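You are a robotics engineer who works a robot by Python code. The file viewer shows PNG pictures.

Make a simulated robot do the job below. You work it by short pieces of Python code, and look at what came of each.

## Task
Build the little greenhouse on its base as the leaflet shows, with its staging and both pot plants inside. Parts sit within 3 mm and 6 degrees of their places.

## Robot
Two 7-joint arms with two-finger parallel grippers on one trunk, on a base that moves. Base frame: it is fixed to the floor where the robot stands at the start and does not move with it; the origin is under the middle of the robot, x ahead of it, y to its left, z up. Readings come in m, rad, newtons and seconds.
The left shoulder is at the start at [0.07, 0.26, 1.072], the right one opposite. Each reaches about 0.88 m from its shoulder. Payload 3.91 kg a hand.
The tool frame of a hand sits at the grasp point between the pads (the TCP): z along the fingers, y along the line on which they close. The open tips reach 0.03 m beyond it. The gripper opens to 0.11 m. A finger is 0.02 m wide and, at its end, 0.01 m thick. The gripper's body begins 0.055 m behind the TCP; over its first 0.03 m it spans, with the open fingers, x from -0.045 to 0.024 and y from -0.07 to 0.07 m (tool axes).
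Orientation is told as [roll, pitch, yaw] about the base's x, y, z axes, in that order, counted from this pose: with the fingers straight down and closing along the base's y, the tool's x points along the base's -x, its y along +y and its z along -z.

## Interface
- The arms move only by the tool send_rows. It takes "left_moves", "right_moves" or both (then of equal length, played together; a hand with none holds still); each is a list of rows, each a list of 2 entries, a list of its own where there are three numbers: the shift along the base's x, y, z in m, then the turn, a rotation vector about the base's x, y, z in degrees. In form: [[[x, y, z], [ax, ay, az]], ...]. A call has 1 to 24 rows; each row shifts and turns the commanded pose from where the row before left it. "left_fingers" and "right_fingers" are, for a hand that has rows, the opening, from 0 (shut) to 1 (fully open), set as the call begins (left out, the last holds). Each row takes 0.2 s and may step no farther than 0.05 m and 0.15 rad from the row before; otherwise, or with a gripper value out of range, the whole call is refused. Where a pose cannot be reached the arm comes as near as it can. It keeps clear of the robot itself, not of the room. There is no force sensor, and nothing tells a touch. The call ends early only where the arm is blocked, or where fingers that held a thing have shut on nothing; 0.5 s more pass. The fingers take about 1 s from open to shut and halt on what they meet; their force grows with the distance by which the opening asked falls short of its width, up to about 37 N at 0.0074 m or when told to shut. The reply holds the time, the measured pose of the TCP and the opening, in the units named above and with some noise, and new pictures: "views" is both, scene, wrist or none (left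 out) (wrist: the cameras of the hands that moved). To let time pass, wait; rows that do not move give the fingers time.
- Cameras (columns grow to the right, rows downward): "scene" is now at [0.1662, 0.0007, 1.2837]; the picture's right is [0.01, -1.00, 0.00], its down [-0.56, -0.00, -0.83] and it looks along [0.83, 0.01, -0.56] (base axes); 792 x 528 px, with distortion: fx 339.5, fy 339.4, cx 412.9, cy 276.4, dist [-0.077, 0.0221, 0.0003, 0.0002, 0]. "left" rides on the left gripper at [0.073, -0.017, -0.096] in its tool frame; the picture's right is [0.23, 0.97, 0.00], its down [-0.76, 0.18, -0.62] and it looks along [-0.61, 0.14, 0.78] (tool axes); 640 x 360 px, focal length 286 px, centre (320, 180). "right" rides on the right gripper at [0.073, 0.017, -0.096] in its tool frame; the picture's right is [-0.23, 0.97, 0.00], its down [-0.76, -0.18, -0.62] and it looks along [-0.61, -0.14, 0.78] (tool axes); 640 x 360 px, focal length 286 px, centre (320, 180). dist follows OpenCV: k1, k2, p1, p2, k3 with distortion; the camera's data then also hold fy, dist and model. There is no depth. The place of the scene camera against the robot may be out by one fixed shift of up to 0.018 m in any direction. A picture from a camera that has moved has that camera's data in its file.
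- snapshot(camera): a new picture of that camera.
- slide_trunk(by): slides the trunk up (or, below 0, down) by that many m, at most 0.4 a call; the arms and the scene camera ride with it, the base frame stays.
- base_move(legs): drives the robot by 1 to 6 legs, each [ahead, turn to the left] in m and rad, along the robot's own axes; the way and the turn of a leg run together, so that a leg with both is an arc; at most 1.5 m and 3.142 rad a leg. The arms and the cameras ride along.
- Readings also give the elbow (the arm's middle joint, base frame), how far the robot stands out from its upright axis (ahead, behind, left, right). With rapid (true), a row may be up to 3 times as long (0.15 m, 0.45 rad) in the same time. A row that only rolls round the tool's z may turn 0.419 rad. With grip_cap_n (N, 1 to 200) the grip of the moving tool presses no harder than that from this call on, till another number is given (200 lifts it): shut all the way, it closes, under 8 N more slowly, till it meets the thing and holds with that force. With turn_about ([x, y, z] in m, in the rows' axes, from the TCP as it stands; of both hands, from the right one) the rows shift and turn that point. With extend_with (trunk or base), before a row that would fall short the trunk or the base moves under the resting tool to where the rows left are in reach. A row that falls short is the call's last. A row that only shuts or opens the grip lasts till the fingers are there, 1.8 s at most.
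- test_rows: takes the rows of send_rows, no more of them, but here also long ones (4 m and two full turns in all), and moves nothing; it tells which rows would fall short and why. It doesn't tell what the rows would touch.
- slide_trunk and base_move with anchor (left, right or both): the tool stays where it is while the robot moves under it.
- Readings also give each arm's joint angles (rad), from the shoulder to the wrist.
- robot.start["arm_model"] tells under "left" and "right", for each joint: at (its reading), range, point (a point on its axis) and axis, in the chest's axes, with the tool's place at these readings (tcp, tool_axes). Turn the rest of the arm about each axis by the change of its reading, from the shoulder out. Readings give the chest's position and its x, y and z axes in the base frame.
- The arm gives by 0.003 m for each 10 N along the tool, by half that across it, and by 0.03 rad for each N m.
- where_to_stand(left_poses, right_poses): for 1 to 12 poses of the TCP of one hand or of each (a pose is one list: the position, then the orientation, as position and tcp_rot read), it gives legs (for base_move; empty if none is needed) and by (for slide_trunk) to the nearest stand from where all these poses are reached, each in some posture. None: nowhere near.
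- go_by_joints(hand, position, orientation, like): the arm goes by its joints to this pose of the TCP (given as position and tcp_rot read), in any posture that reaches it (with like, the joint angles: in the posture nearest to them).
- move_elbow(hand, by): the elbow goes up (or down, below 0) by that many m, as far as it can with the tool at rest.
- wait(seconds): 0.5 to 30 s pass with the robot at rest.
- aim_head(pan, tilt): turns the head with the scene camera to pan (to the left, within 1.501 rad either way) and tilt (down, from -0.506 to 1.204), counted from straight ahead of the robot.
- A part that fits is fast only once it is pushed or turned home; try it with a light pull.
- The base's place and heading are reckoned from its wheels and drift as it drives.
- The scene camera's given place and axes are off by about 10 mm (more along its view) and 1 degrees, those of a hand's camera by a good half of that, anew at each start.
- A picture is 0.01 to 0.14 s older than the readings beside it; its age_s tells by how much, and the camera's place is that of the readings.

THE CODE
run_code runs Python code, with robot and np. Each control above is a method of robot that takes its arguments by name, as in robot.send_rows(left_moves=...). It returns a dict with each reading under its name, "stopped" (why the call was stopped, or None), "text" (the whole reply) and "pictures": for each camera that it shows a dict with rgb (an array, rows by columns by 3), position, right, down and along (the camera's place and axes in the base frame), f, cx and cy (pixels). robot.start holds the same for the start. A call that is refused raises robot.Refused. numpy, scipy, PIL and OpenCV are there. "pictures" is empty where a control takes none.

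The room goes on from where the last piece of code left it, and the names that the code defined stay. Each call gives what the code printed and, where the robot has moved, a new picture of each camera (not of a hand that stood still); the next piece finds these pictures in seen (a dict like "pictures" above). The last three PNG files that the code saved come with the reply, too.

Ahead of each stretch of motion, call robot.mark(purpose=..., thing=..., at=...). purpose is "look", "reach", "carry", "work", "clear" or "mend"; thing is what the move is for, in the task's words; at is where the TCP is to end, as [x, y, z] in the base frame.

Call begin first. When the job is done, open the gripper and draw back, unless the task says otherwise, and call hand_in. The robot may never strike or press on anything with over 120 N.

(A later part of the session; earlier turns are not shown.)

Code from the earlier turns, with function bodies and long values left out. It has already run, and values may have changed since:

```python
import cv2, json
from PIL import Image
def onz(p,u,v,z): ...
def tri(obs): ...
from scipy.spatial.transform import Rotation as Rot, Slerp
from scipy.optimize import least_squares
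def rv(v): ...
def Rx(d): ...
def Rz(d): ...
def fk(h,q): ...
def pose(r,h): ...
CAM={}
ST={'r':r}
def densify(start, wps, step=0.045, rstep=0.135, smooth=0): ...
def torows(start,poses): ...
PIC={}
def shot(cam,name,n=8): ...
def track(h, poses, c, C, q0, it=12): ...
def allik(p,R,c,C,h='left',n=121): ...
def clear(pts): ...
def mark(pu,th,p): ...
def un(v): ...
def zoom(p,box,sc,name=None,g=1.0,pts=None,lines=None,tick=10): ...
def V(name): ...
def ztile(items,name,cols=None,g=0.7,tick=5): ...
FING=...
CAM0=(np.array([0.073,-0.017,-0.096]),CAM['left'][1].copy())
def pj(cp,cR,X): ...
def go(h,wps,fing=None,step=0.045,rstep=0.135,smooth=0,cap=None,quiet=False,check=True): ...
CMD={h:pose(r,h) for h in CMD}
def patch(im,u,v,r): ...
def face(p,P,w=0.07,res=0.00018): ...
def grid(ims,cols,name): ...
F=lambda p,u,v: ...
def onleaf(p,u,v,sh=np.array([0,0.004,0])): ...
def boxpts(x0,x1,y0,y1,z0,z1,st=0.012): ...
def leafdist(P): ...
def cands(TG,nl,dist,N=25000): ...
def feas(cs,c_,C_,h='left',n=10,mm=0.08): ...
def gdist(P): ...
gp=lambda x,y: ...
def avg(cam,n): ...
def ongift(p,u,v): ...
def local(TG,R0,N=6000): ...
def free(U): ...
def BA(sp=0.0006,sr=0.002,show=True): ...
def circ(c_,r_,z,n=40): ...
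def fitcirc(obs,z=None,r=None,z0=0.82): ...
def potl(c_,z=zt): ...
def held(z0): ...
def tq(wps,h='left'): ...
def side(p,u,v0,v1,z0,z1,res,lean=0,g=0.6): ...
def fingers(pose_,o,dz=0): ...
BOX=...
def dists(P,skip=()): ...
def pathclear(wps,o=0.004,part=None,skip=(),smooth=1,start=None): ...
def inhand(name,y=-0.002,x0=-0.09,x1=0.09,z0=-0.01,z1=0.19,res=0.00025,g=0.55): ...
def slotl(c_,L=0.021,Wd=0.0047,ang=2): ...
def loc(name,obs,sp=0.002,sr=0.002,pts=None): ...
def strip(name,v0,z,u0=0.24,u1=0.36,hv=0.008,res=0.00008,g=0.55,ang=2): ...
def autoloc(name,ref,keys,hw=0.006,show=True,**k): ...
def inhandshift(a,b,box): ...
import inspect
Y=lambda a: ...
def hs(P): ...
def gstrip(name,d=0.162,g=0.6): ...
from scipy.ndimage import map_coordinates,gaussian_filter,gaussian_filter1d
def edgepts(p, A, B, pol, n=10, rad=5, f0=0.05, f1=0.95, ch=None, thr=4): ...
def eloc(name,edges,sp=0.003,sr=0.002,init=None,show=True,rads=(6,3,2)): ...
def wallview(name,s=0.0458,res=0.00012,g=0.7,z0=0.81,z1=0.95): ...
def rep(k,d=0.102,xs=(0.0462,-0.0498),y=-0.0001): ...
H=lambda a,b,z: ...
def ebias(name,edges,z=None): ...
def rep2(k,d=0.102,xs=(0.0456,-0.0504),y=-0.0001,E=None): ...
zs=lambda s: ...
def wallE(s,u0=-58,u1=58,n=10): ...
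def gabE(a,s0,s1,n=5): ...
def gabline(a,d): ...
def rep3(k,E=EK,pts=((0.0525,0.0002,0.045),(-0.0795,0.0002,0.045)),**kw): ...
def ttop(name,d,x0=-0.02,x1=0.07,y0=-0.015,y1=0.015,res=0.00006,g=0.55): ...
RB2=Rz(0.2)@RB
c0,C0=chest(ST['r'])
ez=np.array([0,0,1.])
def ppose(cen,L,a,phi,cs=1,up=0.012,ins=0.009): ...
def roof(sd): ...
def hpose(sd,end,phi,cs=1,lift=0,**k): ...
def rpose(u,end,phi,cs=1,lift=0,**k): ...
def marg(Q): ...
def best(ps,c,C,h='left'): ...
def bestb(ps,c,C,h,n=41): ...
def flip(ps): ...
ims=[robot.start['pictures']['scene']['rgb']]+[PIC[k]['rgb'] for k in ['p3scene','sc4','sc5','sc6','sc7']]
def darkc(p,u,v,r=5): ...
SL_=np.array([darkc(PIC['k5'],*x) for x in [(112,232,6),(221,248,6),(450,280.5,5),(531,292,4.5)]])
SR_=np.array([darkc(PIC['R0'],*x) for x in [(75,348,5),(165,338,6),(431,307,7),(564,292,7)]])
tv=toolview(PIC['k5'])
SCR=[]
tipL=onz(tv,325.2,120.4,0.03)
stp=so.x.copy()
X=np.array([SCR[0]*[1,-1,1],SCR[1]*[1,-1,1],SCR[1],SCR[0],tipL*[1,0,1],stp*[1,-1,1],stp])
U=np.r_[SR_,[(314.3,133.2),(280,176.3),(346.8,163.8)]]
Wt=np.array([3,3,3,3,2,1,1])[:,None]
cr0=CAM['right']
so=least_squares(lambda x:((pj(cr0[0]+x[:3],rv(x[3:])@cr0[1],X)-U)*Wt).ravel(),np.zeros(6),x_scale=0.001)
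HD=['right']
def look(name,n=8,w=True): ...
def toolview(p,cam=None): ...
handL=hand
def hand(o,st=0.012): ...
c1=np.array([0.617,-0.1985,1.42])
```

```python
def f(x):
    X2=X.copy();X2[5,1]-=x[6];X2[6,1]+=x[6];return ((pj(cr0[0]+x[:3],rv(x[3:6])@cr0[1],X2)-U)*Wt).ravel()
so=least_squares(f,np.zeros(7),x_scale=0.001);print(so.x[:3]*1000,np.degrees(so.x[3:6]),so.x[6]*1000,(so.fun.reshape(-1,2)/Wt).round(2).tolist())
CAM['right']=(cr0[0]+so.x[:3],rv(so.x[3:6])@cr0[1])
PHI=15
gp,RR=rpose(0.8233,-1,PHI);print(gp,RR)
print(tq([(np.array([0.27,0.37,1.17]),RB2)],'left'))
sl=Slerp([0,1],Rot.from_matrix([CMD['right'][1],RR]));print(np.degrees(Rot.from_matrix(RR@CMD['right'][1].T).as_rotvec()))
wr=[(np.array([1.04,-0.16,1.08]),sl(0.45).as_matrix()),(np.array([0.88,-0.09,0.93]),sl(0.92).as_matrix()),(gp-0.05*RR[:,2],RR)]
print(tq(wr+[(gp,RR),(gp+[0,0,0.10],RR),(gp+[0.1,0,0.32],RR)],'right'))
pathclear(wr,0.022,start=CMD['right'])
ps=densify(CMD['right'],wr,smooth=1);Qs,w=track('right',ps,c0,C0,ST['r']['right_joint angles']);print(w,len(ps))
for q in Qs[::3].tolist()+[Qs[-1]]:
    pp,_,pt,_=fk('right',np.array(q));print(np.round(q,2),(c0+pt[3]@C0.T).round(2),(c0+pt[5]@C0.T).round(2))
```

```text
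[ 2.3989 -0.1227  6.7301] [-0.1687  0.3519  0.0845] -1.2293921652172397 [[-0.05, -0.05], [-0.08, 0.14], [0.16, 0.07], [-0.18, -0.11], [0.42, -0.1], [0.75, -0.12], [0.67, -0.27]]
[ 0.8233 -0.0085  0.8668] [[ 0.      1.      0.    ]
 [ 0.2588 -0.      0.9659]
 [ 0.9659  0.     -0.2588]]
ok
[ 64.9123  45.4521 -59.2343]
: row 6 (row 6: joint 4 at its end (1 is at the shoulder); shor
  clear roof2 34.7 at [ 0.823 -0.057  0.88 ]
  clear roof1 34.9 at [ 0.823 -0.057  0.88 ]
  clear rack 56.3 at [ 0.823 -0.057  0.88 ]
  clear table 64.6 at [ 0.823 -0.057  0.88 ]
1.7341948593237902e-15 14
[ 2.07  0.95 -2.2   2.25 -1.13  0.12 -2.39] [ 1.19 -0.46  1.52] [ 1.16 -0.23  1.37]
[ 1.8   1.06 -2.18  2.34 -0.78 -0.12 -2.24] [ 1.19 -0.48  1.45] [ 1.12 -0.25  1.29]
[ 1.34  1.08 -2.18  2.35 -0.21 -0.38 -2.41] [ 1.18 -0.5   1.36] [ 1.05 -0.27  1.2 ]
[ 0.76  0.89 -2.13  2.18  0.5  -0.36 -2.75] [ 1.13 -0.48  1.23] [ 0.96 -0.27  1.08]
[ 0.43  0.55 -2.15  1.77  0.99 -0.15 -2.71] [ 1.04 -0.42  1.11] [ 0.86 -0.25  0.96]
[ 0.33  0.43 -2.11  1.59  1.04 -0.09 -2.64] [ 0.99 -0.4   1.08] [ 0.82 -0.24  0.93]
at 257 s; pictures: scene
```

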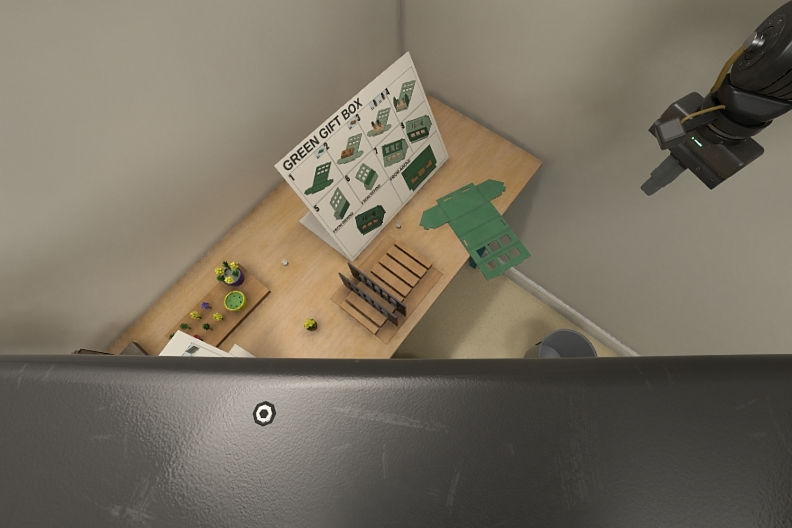

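```python
def panelpts(phi=PHI,up=0.012,ins=0.009):
    p,R=ppose(np.zeros(3),np.array([0,1.,0]),ez,phi,up=up,ins=ins);return (boxpts(-0.002,0.002,-0.083,0.083,-0.0425,0.0425)-p)@R
PAN=panelpts()
TURN=79;C1=Rz(TURN)@C0
def turned(ps,a): return c0+Rz(a)@(ps[0]-c0),Rz(a)@ps[1]
hv=hpose(1,1,PHI,lift=0.035)
post=(np.array([0.49,0.37,1.19]),Rz(2)@Rx(25)@Rz(90)@RR);pre=turned(post,-TURN);print(pre)
wl=[(gp+[0,0,0.03],RR),(gp+[0.0,0.01,0.115],RR),(np.array([0.95,0.03,1.06]),Slerp([0,1],Rot.from_matrix([RR,pre[1]]))(0.3).as_matrix()),pre]
print(tq(wr+[(gp,RR)]+wl,'right'))
pathclear(wl,0.004,PAN,skip=('roof1','rack','table'),start=(gp,RR))
def sim(wps,start,q0,c,C,every=3,h='right'):
    ps=densify(start,wps,smooth=1);Qs,w=track(h,ps,c,C,q0);print('worst',round(w,5),len(ps))
    for q in Qs[::every].tolist()+[Qs[-1]]:
        pp,_,pt,_=fk(h,np.array(q));P=c+pt[[1,3,4,5]]@C.T;print(np.round(q,2),'elb',P[1].round(2),'wr',P[3].round(2),'clr',clear(P[None]).round(3))
    return Qs[-1]
qa=sim([(gp,RR)]+wl,wr[-1],Qs[-1],c0,C0)
pathclear([turned(pre,a) for a in range(5,TURN+1,5)],0.004,PAN,start=pre,smooth=0)
wd=[(hv[0]+[0.03,-0.02,0.06],hv[1]),hv,hpose(1,1,PHI)]
qb=sim(wd,post,qa,c0,C1,2)
pathclear(wd[:2],0.004,PAN,start=post)
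print(hv[0],hpose(1,1,PHI)[0],(hv[0]+PAN@hv[1].T).max(0))
```

```text
(array([1.15  , 0.0357, 1.19  ]), array([[-0.456 ,  0.8831, -0.1107],
       [ 0.1604,  0.2039,  0.9658],
       [ 0.8754,  0.4226, -0.2346]]))
ok
  clear roof2 14.7 at [ 0.823 -0.008  0.877]
  clear gift 57.4 at [ 0.823 -0.008  0.877]
  clear ypot 106.3 at [ 0.823 -0.008  0.877]
  clear fin1 159.8 at [ 0.823 -0.006  0.906]
worst 0.0 13
[ 0.36  0.37 -2.09  1.55  1.   -0.13 -2.62] elb [ 0.99 -0.38  1.08] wr [ 0.82 -0.21  0.93] clr [0.402]
[ 0.56  0.38 -2.2   1.93  1.11 -0.39 -2.79] elb [ 1.04 -0.34  1.11] wr [ 0.84 -0.18  1.03] clr [0.395]
[ 0.9   0.54 -2.22  2.09  0.93 -0.45 -2.66] elb [ 1.14 -0.34  1.2 ] wr [ 0.94 -0.16  1.1 ] clr [0.456]
[ 1.24  0.73 -2.22  2.09  0.63 -0.33 -2.43] elb [ 1.19 -0.38  1.31] wr [ 1.06 -0.15  1.17] clr [0.461]
[ 1.53  0.85 -2.22  1.94  0.4  -0.05 -2.27] elb [ 1.21 -0.41  1.39] wr [ 1.17 -0.15  1.23] clr [0.478]
[ 1.53  0.85 -2.22  1.94  0.4  -0.05 -2.27] elb [ 1.21 -0.41  1.39] wr [ 1.17 -0.15  1.23] clr [0.478]
  clear gift 54.6 at [0.919 0.299 1.19 ]
  clear wall 57.8 at [0.765 0.364 1.19 ]
  clear leaf 127.4 at [0.53  0.377 1.19 ]
  clear hridge 132.7 at [0.53  0.377 1.19 ]
worst 0.0 7
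[ 1.44  0.78 -2.21  1.83  0.48 -0.04 -2.4 ] elb [0.91 0.35 1.37] wr [0.66 0.36 1.2 ] clr [0.149]
[ 1.29  0.64 -2.21  1.55  0.62  0.01 -2.6 ] elb [0.87 0.34 1.32] wr [0.63 0.38 1.13] clr [0.113]
[ 1.12  0.46 -2.19  1.16  0.74  0.11 -2.65] elb [0.81 0.32 1.26] wr [0.6  0.4  1.06] clr [0.109]
[ 0.94  0.3  -2.12  0.79  0.78  0.25 -2.58] elb [0.77 0.28 1.19] wr [0.58 0.4  0.99] clr [0.099]
[ 0.94  0.3  -2.12  0.79  0.78  0.25 -2.58] elb [0.77 0.28 1.19] wr [0.58 0.4  0.99] clr [0.099]
  clear hgab1 2.2 at [0.399 0.452 0.994]
  clear hgab2 2.2 at [0.399 0.452 0.994]
  clear hridge 17.5 at [0.399 0.452 0.994]
  clear wall 17.5 at [0.399 0.452 0.994]
[0.3992 0.4515 0.9941] [0.3999 0.4315 0.9655] [0.3799 0.503  1.0088]
at 257 s; pictures: scene
```

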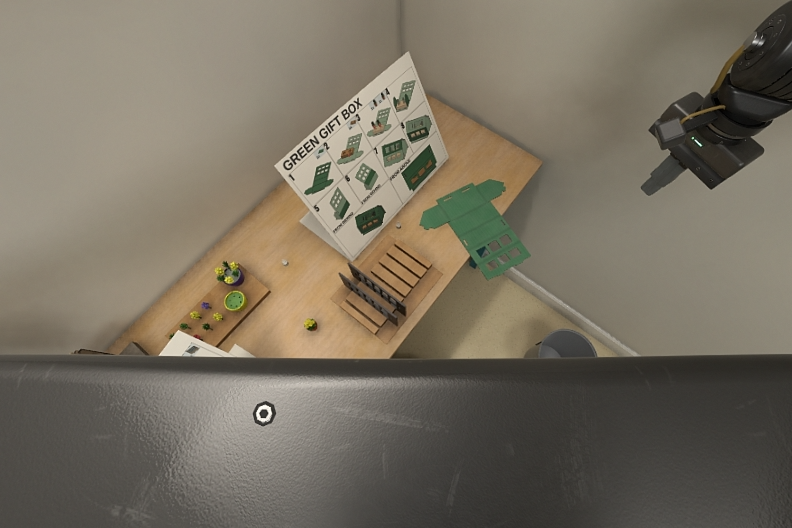

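```python
mark('clear','ridge',[0.27,0.37,1.17])
go('left',[(np.array([0.27,0.37,1.17]),RB2)])
mark('reach','first roof panel',gp)
go('right',wr,fing=0.022,smooth=1)
look('R1');print((PIC['R1']['tool'][0]-PIC['R1']['cmd'][0])*1000)
def panlines(cen,L,a,hh=0.0425):
    n=np.cross(L,a);out=[]
    for s in(-1,1):
        out.append([cen+s*0.002*n+i*0.083*L+j*hh*a for i,j in((-1,-1),(1,-1),(1,1),(-1,1),(-1,-1))])
        for e in(-1,1): out.append([cen+s*0.002*n+(e*0.066+i*0.0025)*L+j*0.009*a for i,j in((-1,-1),(1,-1),(1,1),(-1,1),(-1,-1))])
    return out
zoom(V('R1'),(200,0,440,240),5.5,'b.png',g=0.7,lines=[panlines(np.array([u,0.0945,0.847]),np.array([0,1.,0]),ez) for u in(0.8233,0.8543)])
```

```text
left cmd [0.27 0.37 1.17] err mm [-1.9 -3.5 -1.8] deg [0.06 0.   0.16] open 0.024 q [1.124, 2.276, -1.52, 2.049, -1.178, 0.119, 0.754] elb [0.17 0.17 1.52] chest z 1.4217
right cmd [ 0.8233 -0.0568  0.8797] err mm [-2.6 -1.   3.2] deg [-0.29  0.11 -0.13] open 0.0221 q [0.246, 0.473, -1.948, 1.641, 0.915, -0.052, -2.728] elb [ 0.98 -0.43  1.08] chest z 1.4219
[-4.0267 -0.7188  3.4945]
at 263 s; pictures: scene, right, left, b.png
```

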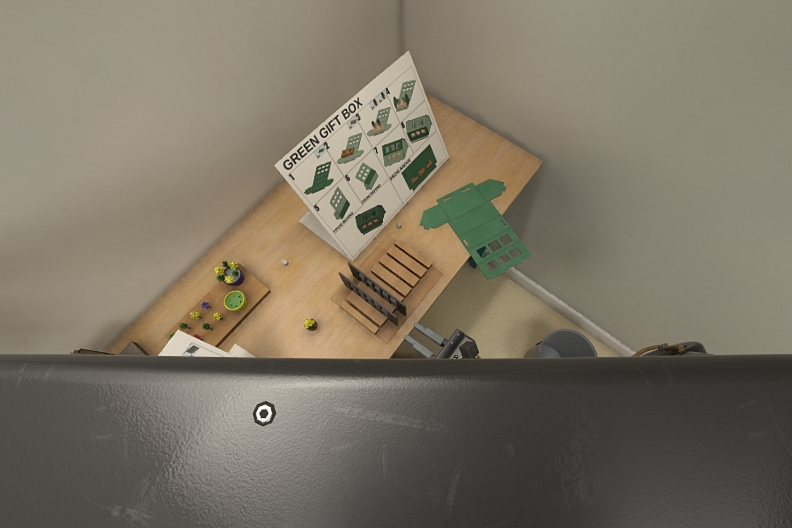

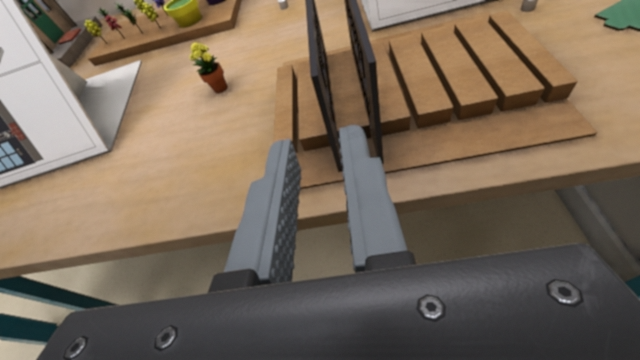

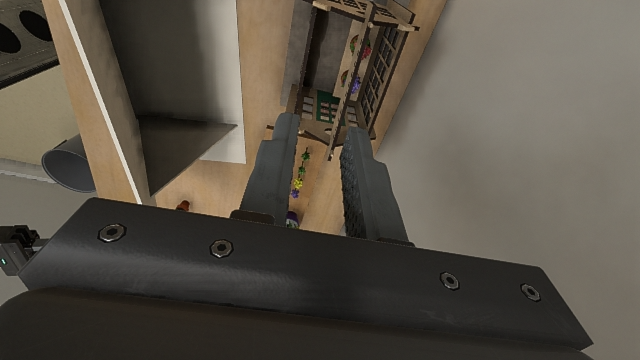

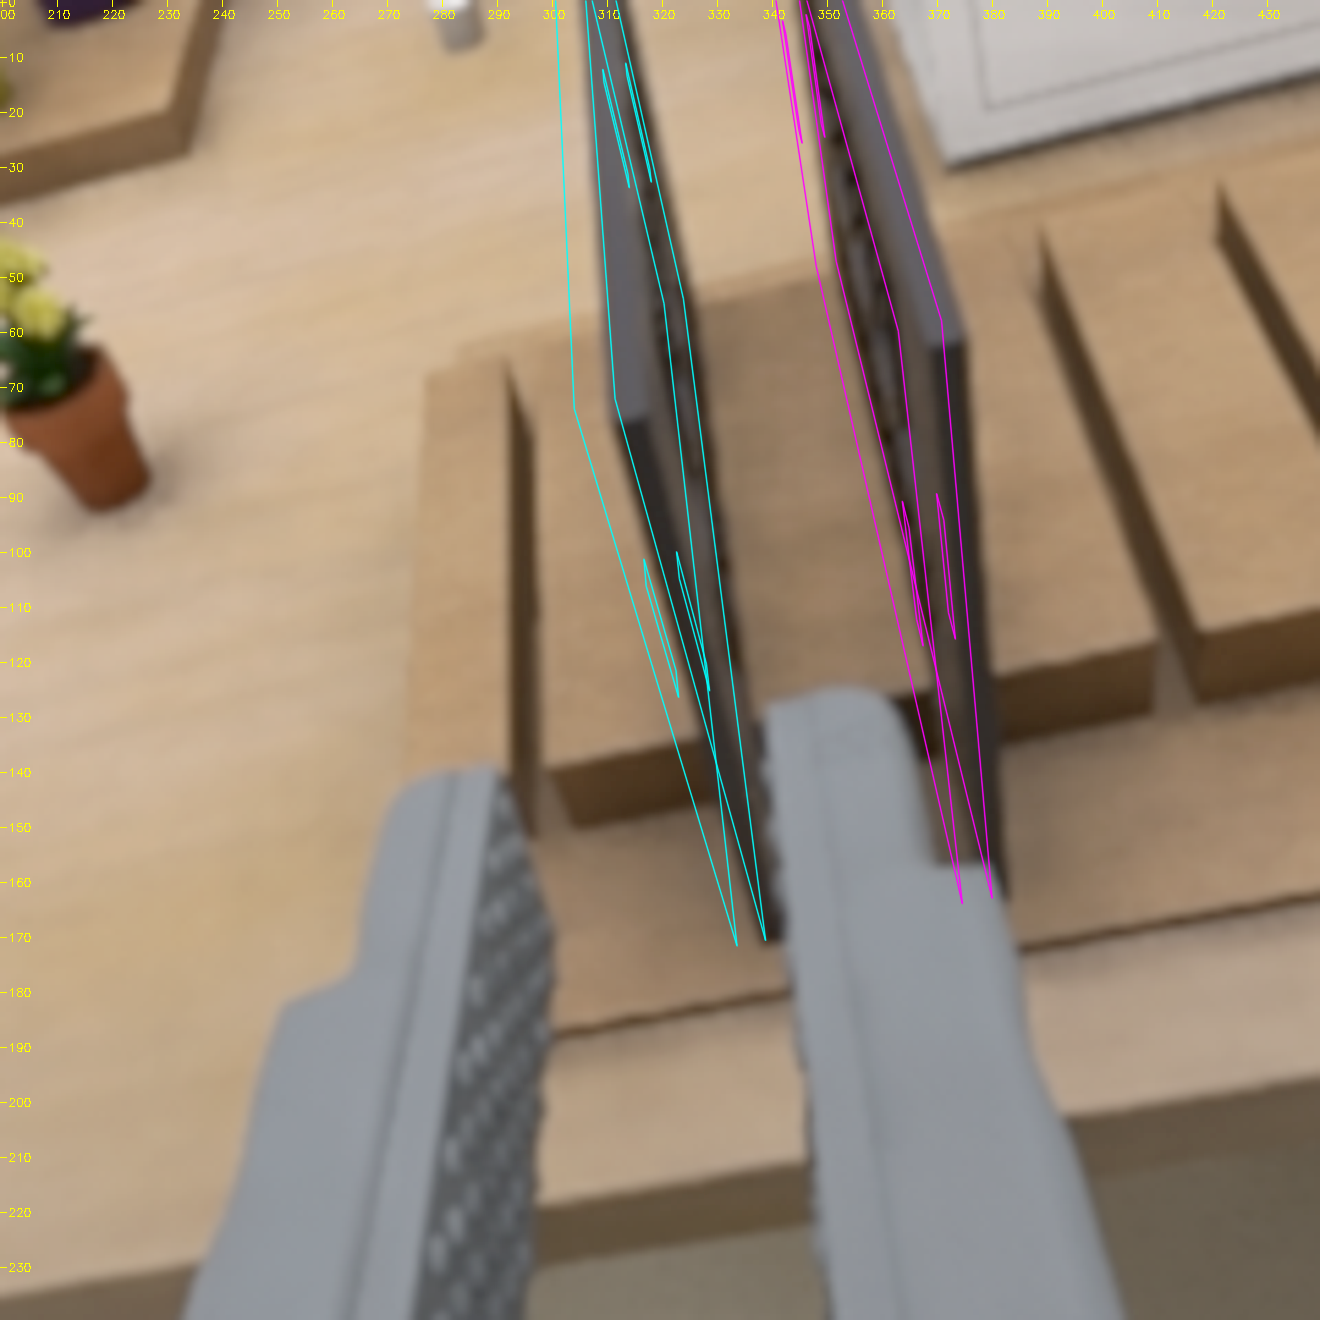

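```python
RPT=dict(t1=np.array([0.8233,0.0115,0.8895]),t2=np.array([0.8543,0.0115,0.8895]),b1=np.array([0.8213,0.0115,0.8045]),k1=np.array([0.7950,0.0394,0.8175]),k2=np.array([0.8826,0.0394,0.8175]),k3=np.array([0.8880,0.0394,0.8175]),k4=np.array([0.7732,0.1487,0.8175]),k5=np.array([0.9190,0.1487,0.8175]))
loc('R1',dict(t1=(314.3,76),t2=(371.7,62),b1=(338,170.5),k1=(299,139.8),k2=(409.8,115.8),k3=(416.3,114.6),k4=(277,68.3),k5=(421.2,32.3)),sp=0.004,sr=0.004,pts=RPT)
t_,R_=PIC['R1']['fit'];off=t_-PIC['R1']['cmd'][0]
go('right',[(gp-0.02*RR[:,2]-0.7*off,RR)],step=0.012)
look('R2');print((PIC['R2']['tool'][0]-PIC['R2']['cmd'][0])*1000)
PIC['R2']['fit']=(PIC['R2']['cmd'][0]+off,R_)
zoom(V('R2'),(220,0,460,240),5.5,'b.png',g=0.7,lines=[panlines(np.array([u,0.0945,0.847]),np.array([0,1.,0]),ez) for u in(0.8233,0.8543)],pts=np.array(list(RPT.values())))
```

```text
R1 off mm [-2.54 -2.17  4.77] deg [-0.86  0.26  0.04] res [-0.4 -0.4 -0.  -0.3 -0.3 -0.3  0.5 -0.1  0.2  0.7  0.9  0.4  0.3 -0.
 -1.   0.3]
right cmd [ 0.8251 -0.0263  0.8686] err mm [-2.1  0.5  1. ] deg [-0.29  0.06  0.05] open 0.0221 q [0.267, 0.408, -1.913, 1.548, 0.869, -0.059, -2.672] elb [ 0.97 -0.4   1.07] chest z 1.4211
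[-2.144   0.3205  1.1984]
at 264 s; pictures: scene, right, b.png
```

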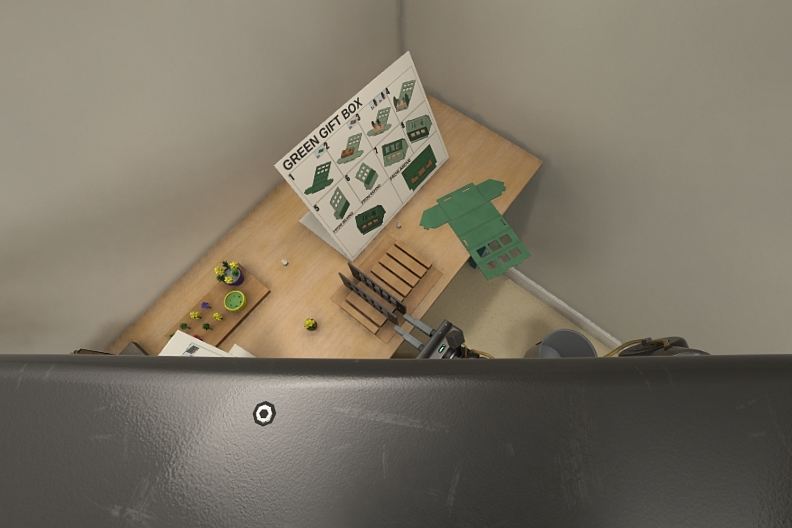

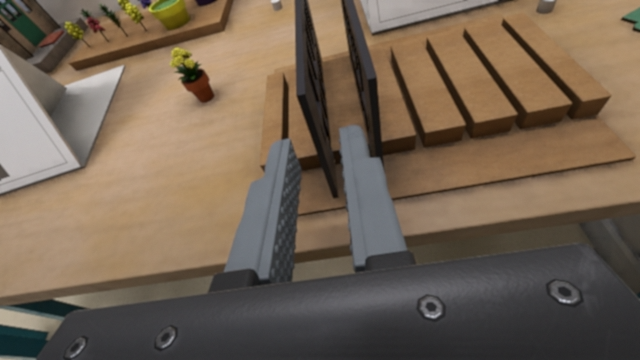

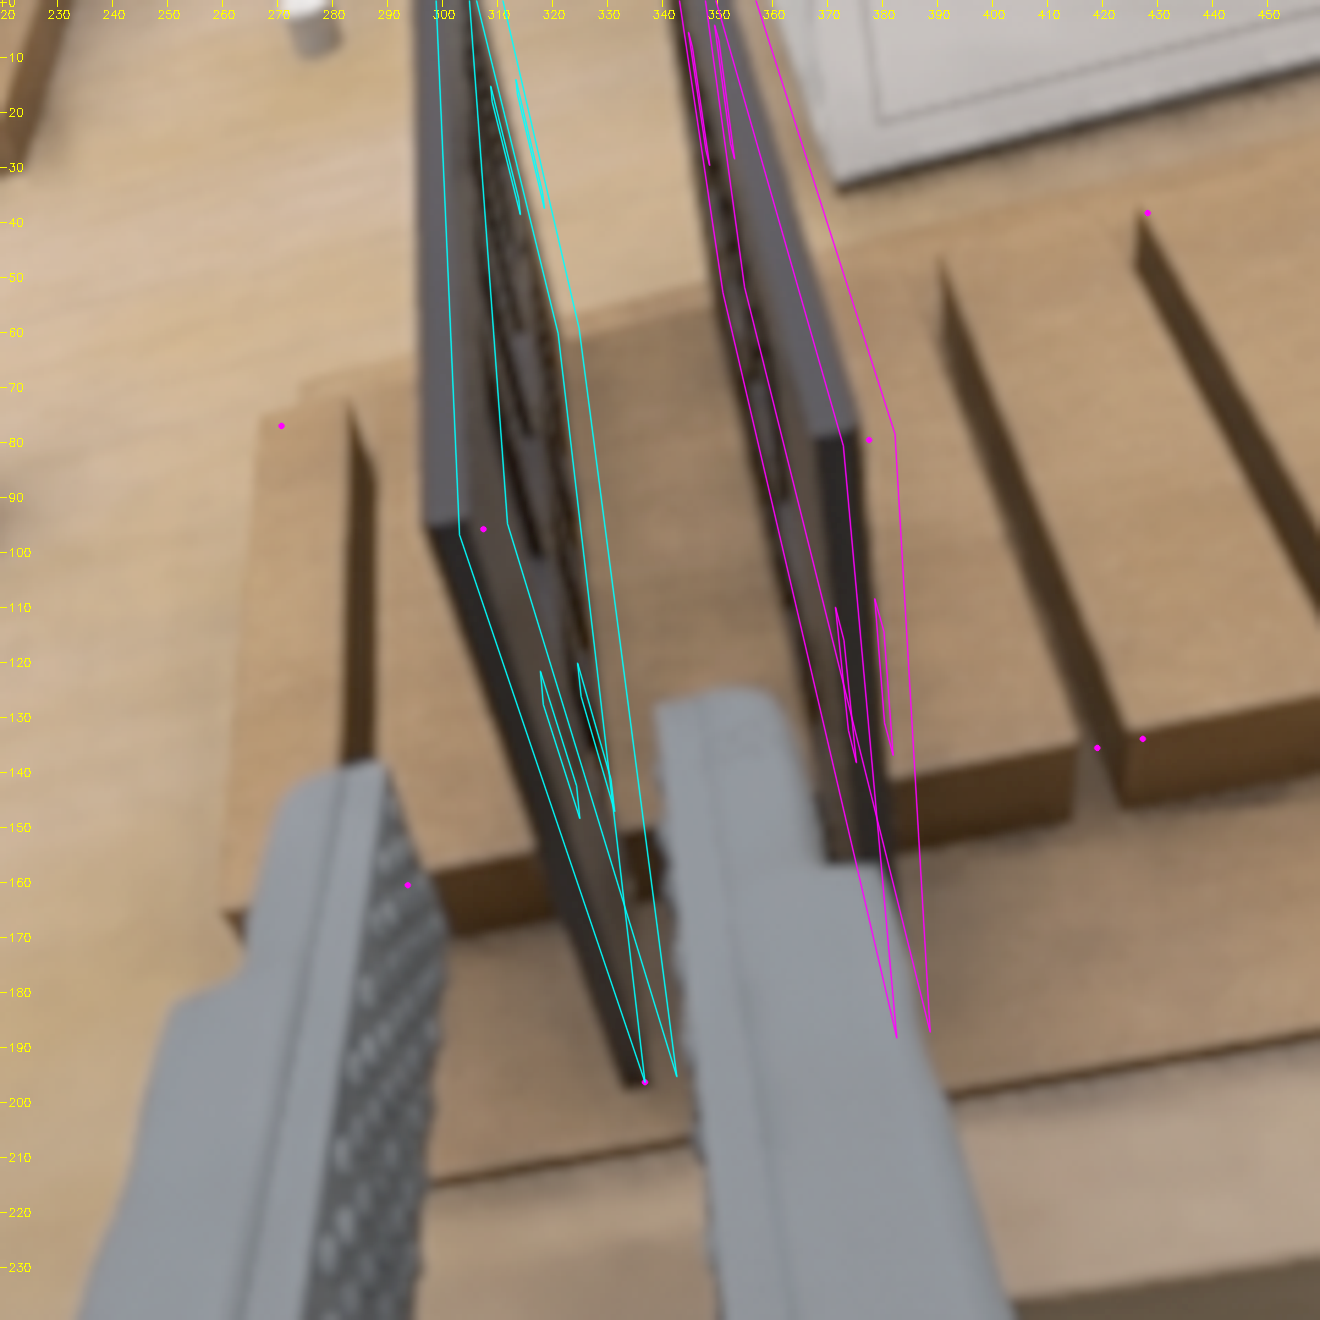

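```python
loc('R2',dict(t1=(301,95),t2=(371.7,78),b1=(332.7,197.5),k2=(415.2,134.7),k3=(423.5,133.3),k4=(267,75.3),k5=(426.5,36.7),k6=(260,165.3)),sp=0.004,sr=0.004,pts=dict(RPT,k6=np.array([0.7733,0.0394,0.8175])))
t_,R_=PIC['R2']['fit'];off=t_-PIC['R2']['cmd'][0]
GR_=gp-off
go('right',[(GR_,RR)],step=0.007)
look('R3');print((PIC['R3']['tool'][0]-PIC['R3']['cmd'][0])*1000)
PIC['R3']['fit']=(PIC['R3']['cmd'][0]+off,R_)
RPT['k6']=np.array([0.7733,0.0394,0.8175])
zoom(V('R3'),(220,0,460,240),5.5,'b.png',g=0.7,pts=np.array(list(RPT.values())))
```

```text
R2 off mm [ 0.04 -0.93  2.46] deg [-0.98  0.12  0.12] res [-0.4 -0.6  0.1  0.1 -0.3 -1.   0.5  0.5  0.5  0.3  0.1  0.4 -0.6  0.3
  0.1  0.5]
right cmd [ 0.8233 -0.0075  0.8643] err mm [1.2 0.1 2.3] deg [-0.29  0.03  0.05] open 0.0221 q [0.278, 0.372, -1.897, 1.51, 0.846, -0.072, -2.655] elb [ 0.97 -0.39  1.07] chest z 1.4211
[1.2    0.4287 2.1912]
at 266 s; pictures: scene, right, b.png
```

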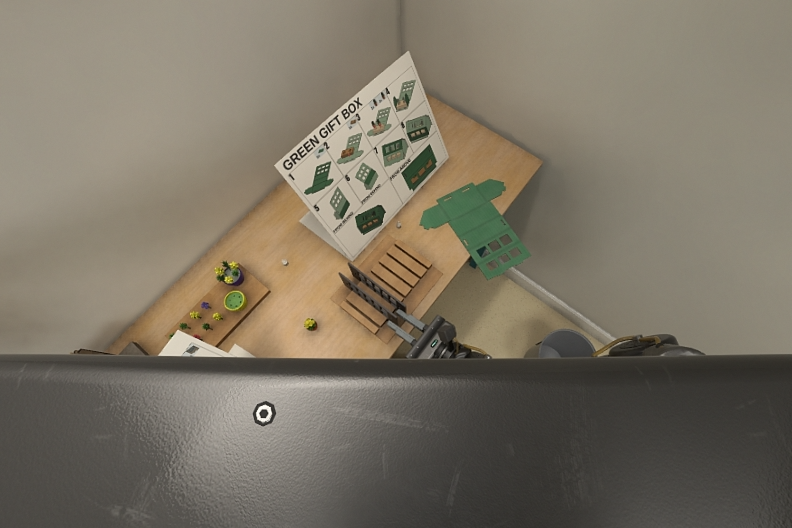

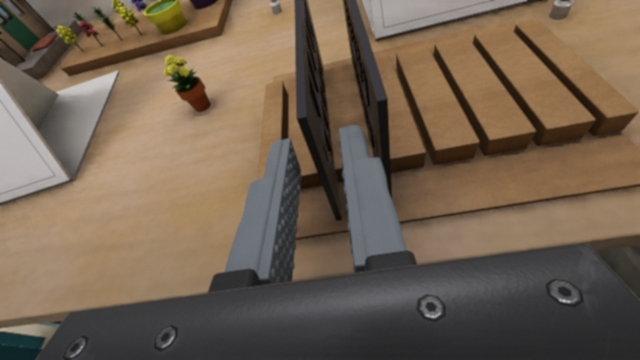

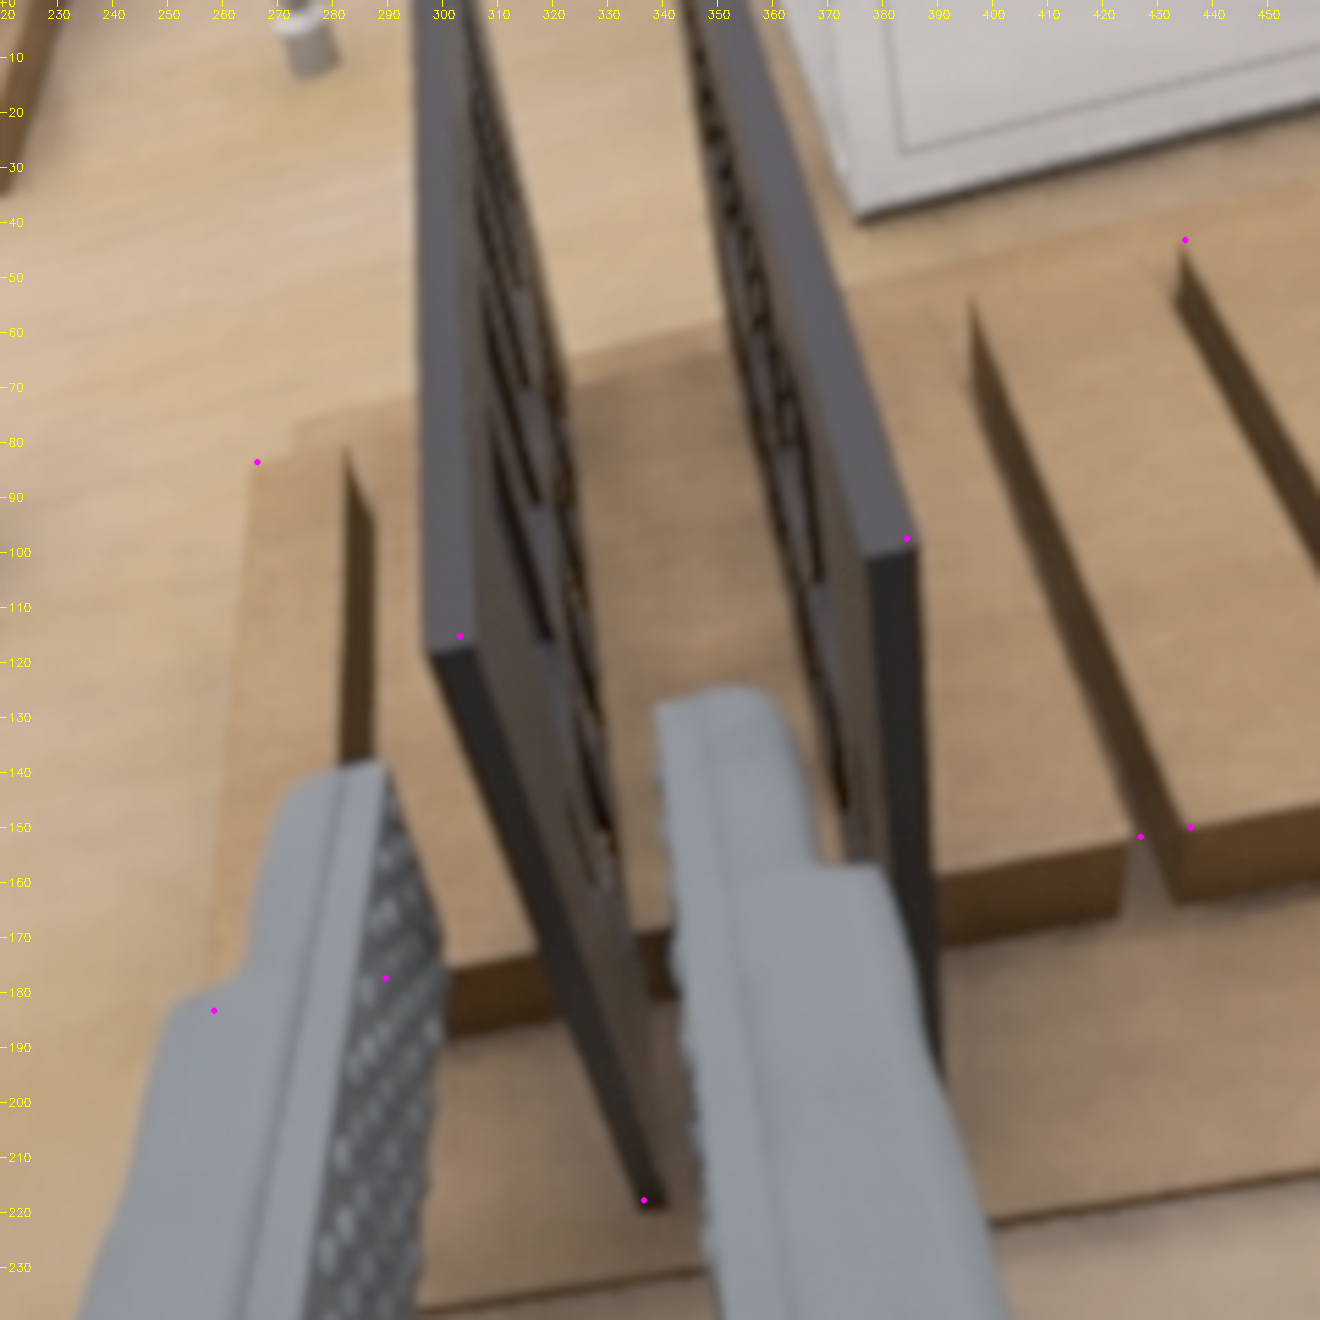

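```python
loc('R3',dict(t1=(301.4,117.4),t2=(381.3,99.6),b1=(335.5,219.7),k2=(424.8,152.6),k3=(434,151),k4=(265,84),k5=(434.3,43)),sp=0.004,sr=0.006,pts=RPT)
t_,R_=PIC['R3']['fit']
for x in(-0.0097,0,0.0097): print((t_+R_@[x,0,0.03]-[0.8233,0.0115,0.847])*1000)
```

```text
R3 off mm [ 1.09 -0.37  2.8 ] deg [-1.1   0.19  0.08] res [-0.8  0.1  0.5  0.1 -0.3 -0.9  0.6  0.1  0.5 -0.1  0.1  0.2 -0.5  0.6]
[0.9601 6.7144 2.4746]
[ 0.9872  9.4045 11.7941]
[ 1.0142 12.0946 21.1136]
at 266 s; pictures: none, as the robot has not moved
```

```python
GR_=GR_+[-0.0009,0,0]
go('right',[(GR_,RR)],fing=0,cap=200)
shot('right','R4',6)
o=ST['r']['right_opening'];assert 0.001<o<0.005
mark('carry','first roof panel',hpose(1,1,PHI)[0])
go('right',[(GR_+[0,0,0.025],RR)],step=0.007)
shot('right','R5',6)
ztile([(V(k),(280,0,360,240),6) for k in ['R3','R4','R5']],'a.png',g=0.7,tick=10)
```

```text
right cmd [ 0.8224 -0.0075  0.8643] err mm [-0.4 -0.3  2.1] deg [-0.29  0.03  0.05] open 0.0032 q [0.276, 0.37, -1.897, 1.51, 0.848, -0.072, -2.656] elb [ 0.97 -0.39  1.07] chest z 1.4211
right cmd [ 0.8224 -0.0075  0.8893] err mm [ 0.7 -2.7  1.4] deg [ 0.23 -0.1  -0.04] open 0.0032 q [0.288, 0.401, -1.902, 1.614, 0.857, -0.112, -2.712] elb [ 0.98 -0.4   1.08] chest z 1.4211
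at 268 s; pictures: scene, right, a.png
```

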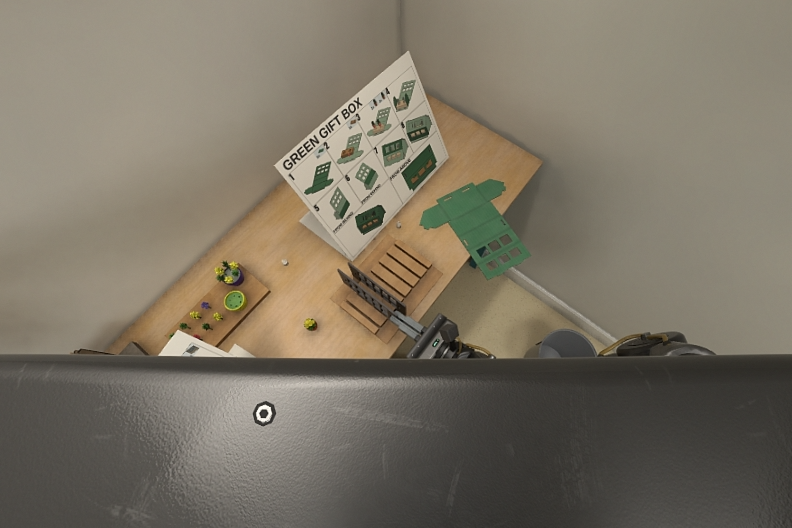

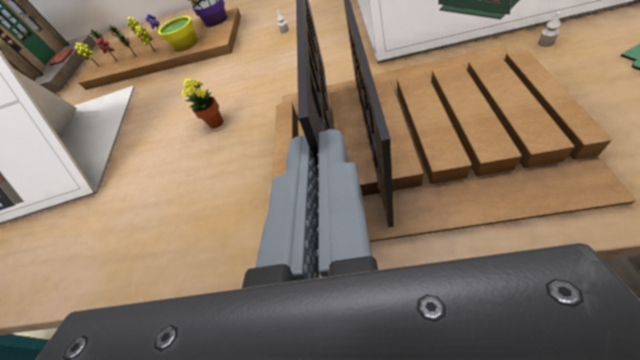

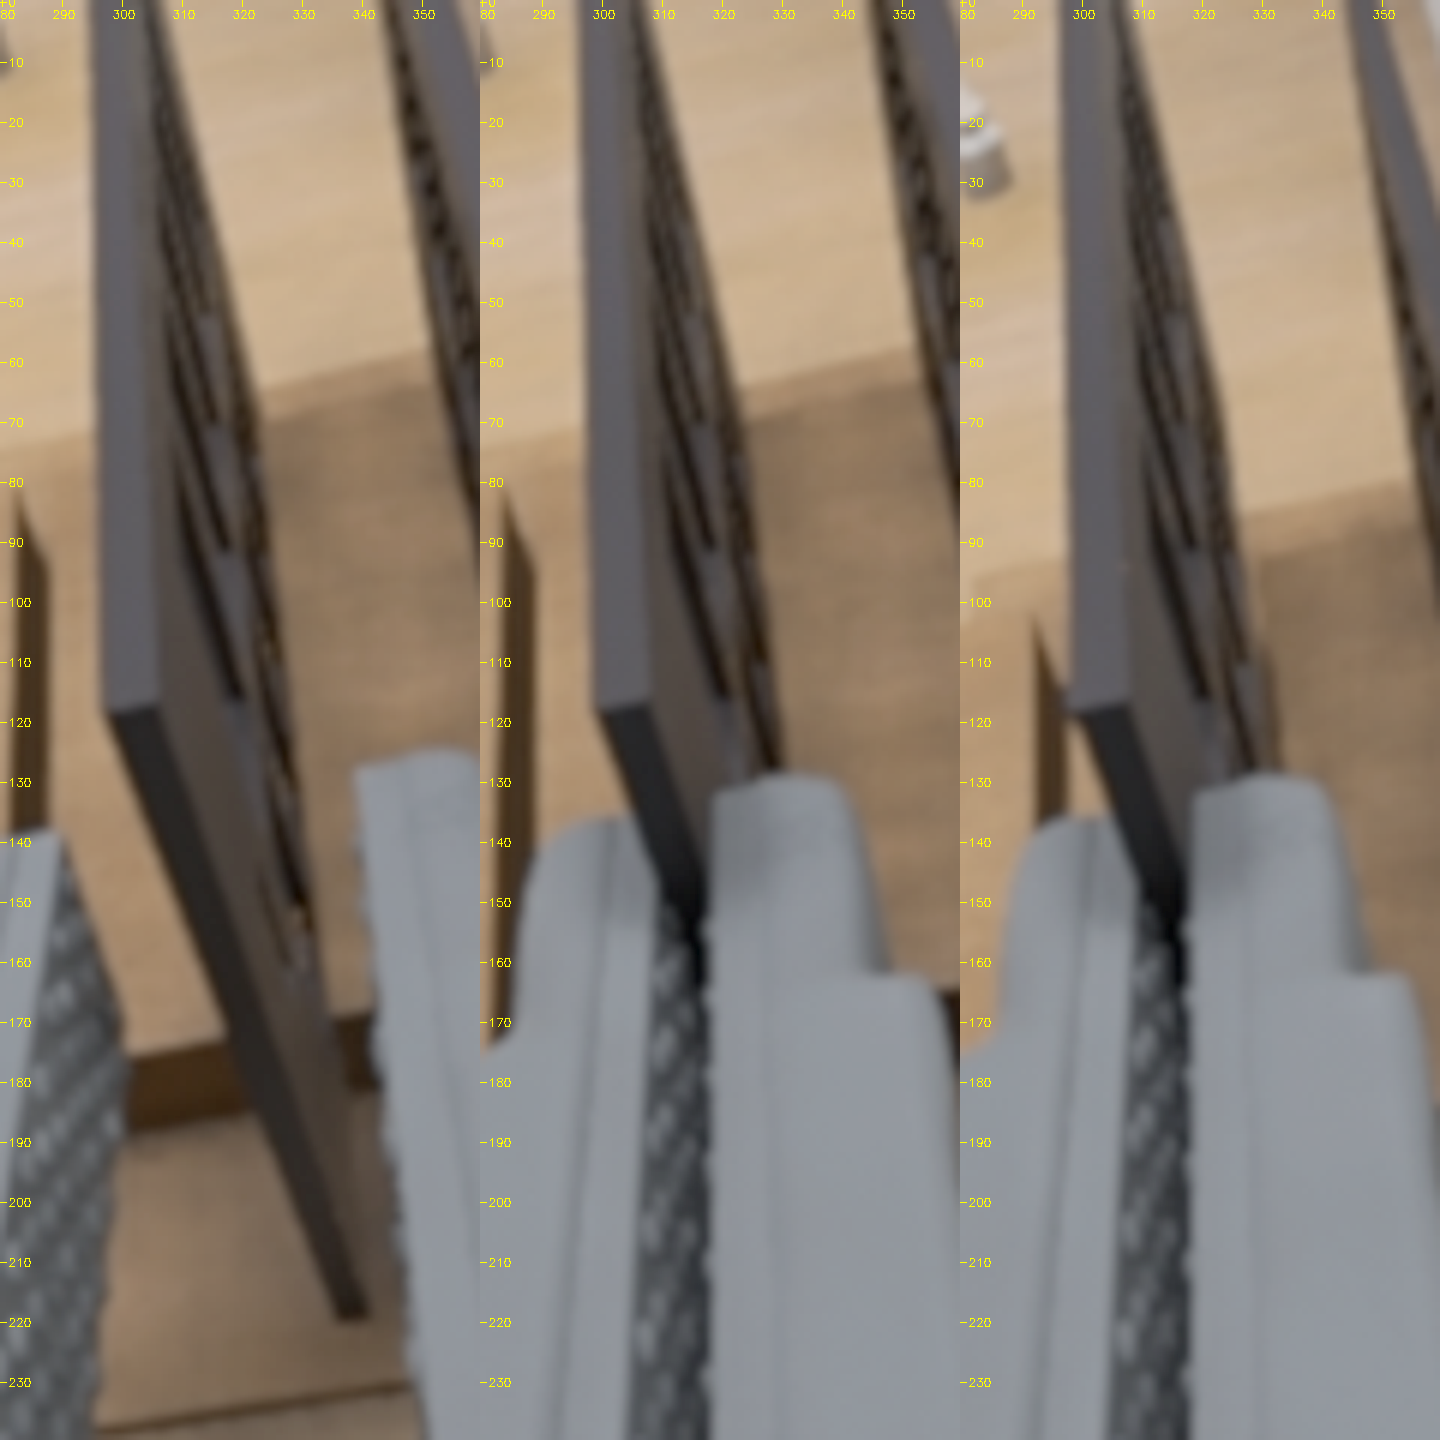

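```python
def track2(a,b,uv,r=9,s=12):
    A=PIC[a]['rgb'].astype('f4').mean(2);B=PIC[b]['rgb'].astype('f4').mean(2)
    T=cv2.getRectSubPix(A,(2*r+1,2*r+1),tuple(map(float,uv)));S=cv2.getRectSubPix(B,(2*(r+s)+1,2*(r+s)+1),tuple(map(float,uv)))
    m=cv2.matchTemplate(cv2.resize(S,None,fx=6,fy=6,interpolation=cv2.INTER_CUBIC),cv2.resize(T,None,fx=6,fy=6,interpolation=cv2.INTER_CUBIC),cv2.TM_CCOEFF_NORMED);y,x=np.unravel_index(m.argmax(),m.shape)
    return np.array(uv)+np.array([x,y])/6-s
o3=dict(t1=(301.4,117.4),t2=(381.3,99.6),k2=(424.8,152.6),k3=(434,151),k4=(265,84),k5=(434.3,43))
o4={k:track2('R3','R4',v,6,5) for k,v in o3.items()};print(o4)
loc('R4',o4,sp=0.004,sr=0.006,pts=RPT)
t_,R_=PIC['R4']['fit'];IH=(R_.T@(np.array([0.8233,0.0945,0.847])-t_),R_.T@[0,1.,0],R_.T@ez);print(IH)
post=(np.array([0.50,0.355,1.19]),Rz(2)@Rx(20)@Rz(90)@RR);pre=turned(post,-TURN)
wl=[(GR_+[0.0,0.01,0.115],RR),(np.array([0.95,0.03,1.06]),Slerp([0,1],Rot.from_matrix([RR,pre[1]]))(0.3).as_matrix()),pre]
BOX.pop('roof1');pathclear(wl,0.004,PAN,skip=('rack',))
go('right',wl,step=0.03,rstep=0.08,smooth=1)
shot('right','R6',6)
print(track2('R4','R6',o4['t1'],6,5),track2('R4','R6',(313,50),7,5))
zoom(toolview(PIC['R6']),(260,0,380,160),8,'a.png',g=0.7,lines=[panlines(*IH)])
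```

```text
{'t1': array([303.2333, 117.0667]), 't2': array([383.9667,  98.2667]), 'k2': array([426.3   , 151.7667]), 'k3': array([435.5   , 150.1667]), 'k4': array([265.8333,  83.3333]), 'k5': array([435.4667,  42.6667])}
R4 off mm [ 1.12 -0.77  2.89] deg [-1.2   0.17  0.13] res [-0.3 -0.6  0.1  0.4  0.4  0.1  0.3 -0.   0.3  0.1 -0.6  0.2]
(array([0.0093, 0.0001, 0.1044]), array([0.279 , 0.0022, 0.9603]), array([ 0.9603, -0.0029, -0.279 ]))
  clear leaf 0.0 at [0.526 0.2   1.082]
  clear hgab1 4.0 at [0.382 0.296 1.131]
  clear hgab2 6.0 at [0.294 0.354 1.162]
  clear nwall 7.7 at [0.366 0.306 1.137]
right cmd [1.1372 0.023  1.19  ] err mm [1.6 1.3 2.6] deg [-0.09  0.06  0.29] open 0.0032 q [1.279, 0.956, -1.799, 1.995, 0.117, -0.028, -2.272] elb [ 1.19 -0.45  1.35] chest z 1.4211
[303.2333 116.5667] [313.8333  50.    ]
at 272 s; pictures: scene, right, a.png
```

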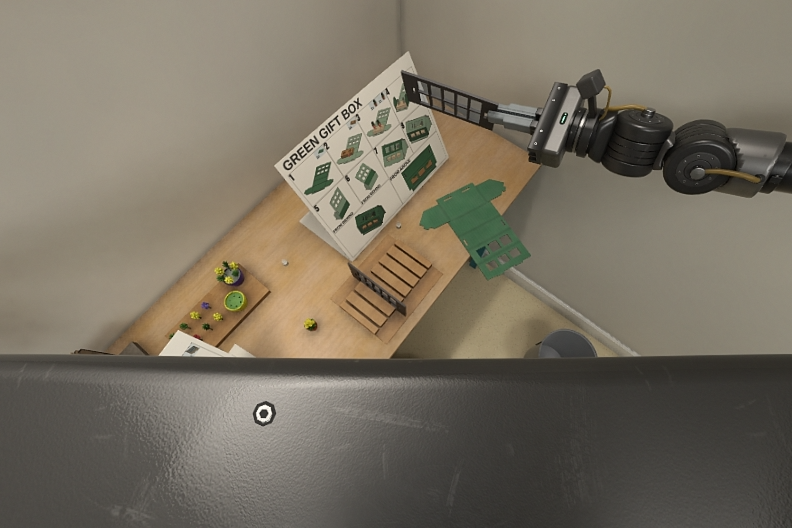

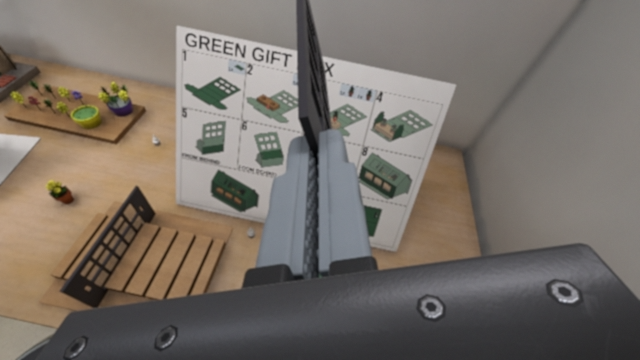

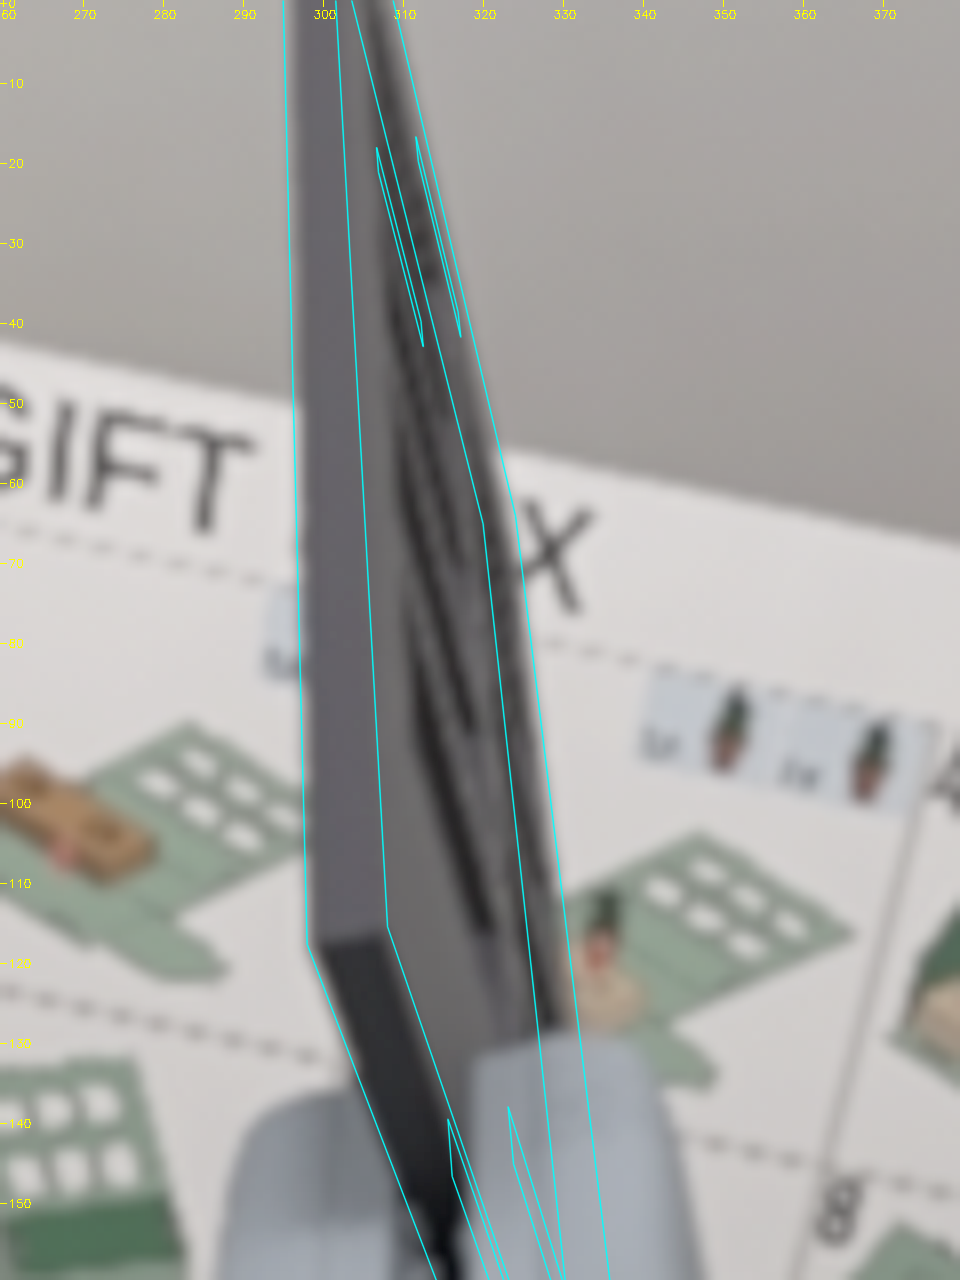

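```python
exec(inspect.getsource(pathclear).replace("CMD['left']","CMD[HD[0]]"))
p=V('R0');ps=PIC['sc9']
print(tri([(p,252,52),(ps,567,354)]))
for z in (0.3,0.35):
    c_=onz(p,252,52,z);print(c_,np.linalg.norm(onz(p,217,47,z)-onz(p,287,57,z))/2,np.linalg.norm((c_-c0)[:2]))
pathclear([turned(pre,a) for a in range(5,TURN+1,5)],0.004,PAN,smooth=0)
HD[0]='left';pathclear([turned(CMD['left'],a) for a in range(5,TURN+1,5)],0.024,smooth=0);HD[0]='right'
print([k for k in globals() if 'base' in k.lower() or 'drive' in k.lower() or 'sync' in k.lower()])
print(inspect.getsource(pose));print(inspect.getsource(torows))
```

```text
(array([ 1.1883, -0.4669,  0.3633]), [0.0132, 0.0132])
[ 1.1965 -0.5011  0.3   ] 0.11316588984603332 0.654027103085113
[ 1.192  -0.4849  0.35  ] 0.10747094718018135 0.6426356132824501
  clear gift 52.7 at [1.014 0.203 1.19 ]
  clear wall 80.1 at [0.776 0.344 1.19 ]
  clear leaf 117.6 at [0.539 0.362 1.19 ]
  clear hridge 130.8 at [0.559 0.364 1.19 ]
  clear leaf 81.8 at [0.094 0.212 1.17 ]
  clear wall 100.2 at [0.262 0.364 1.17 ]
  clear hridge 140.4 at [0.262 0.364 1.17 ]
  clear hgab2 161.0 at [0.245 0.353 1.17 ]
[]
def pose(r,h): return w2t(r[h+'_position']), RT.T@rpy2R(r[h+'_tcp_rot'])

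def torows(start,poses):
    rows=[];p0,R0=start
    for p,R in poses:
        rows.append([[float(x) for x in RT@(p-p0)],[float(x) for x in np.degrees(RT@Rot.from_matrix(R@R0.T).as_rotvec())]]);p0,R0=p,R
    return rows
at 272 s; pictures: none, as the robot has not moved
```

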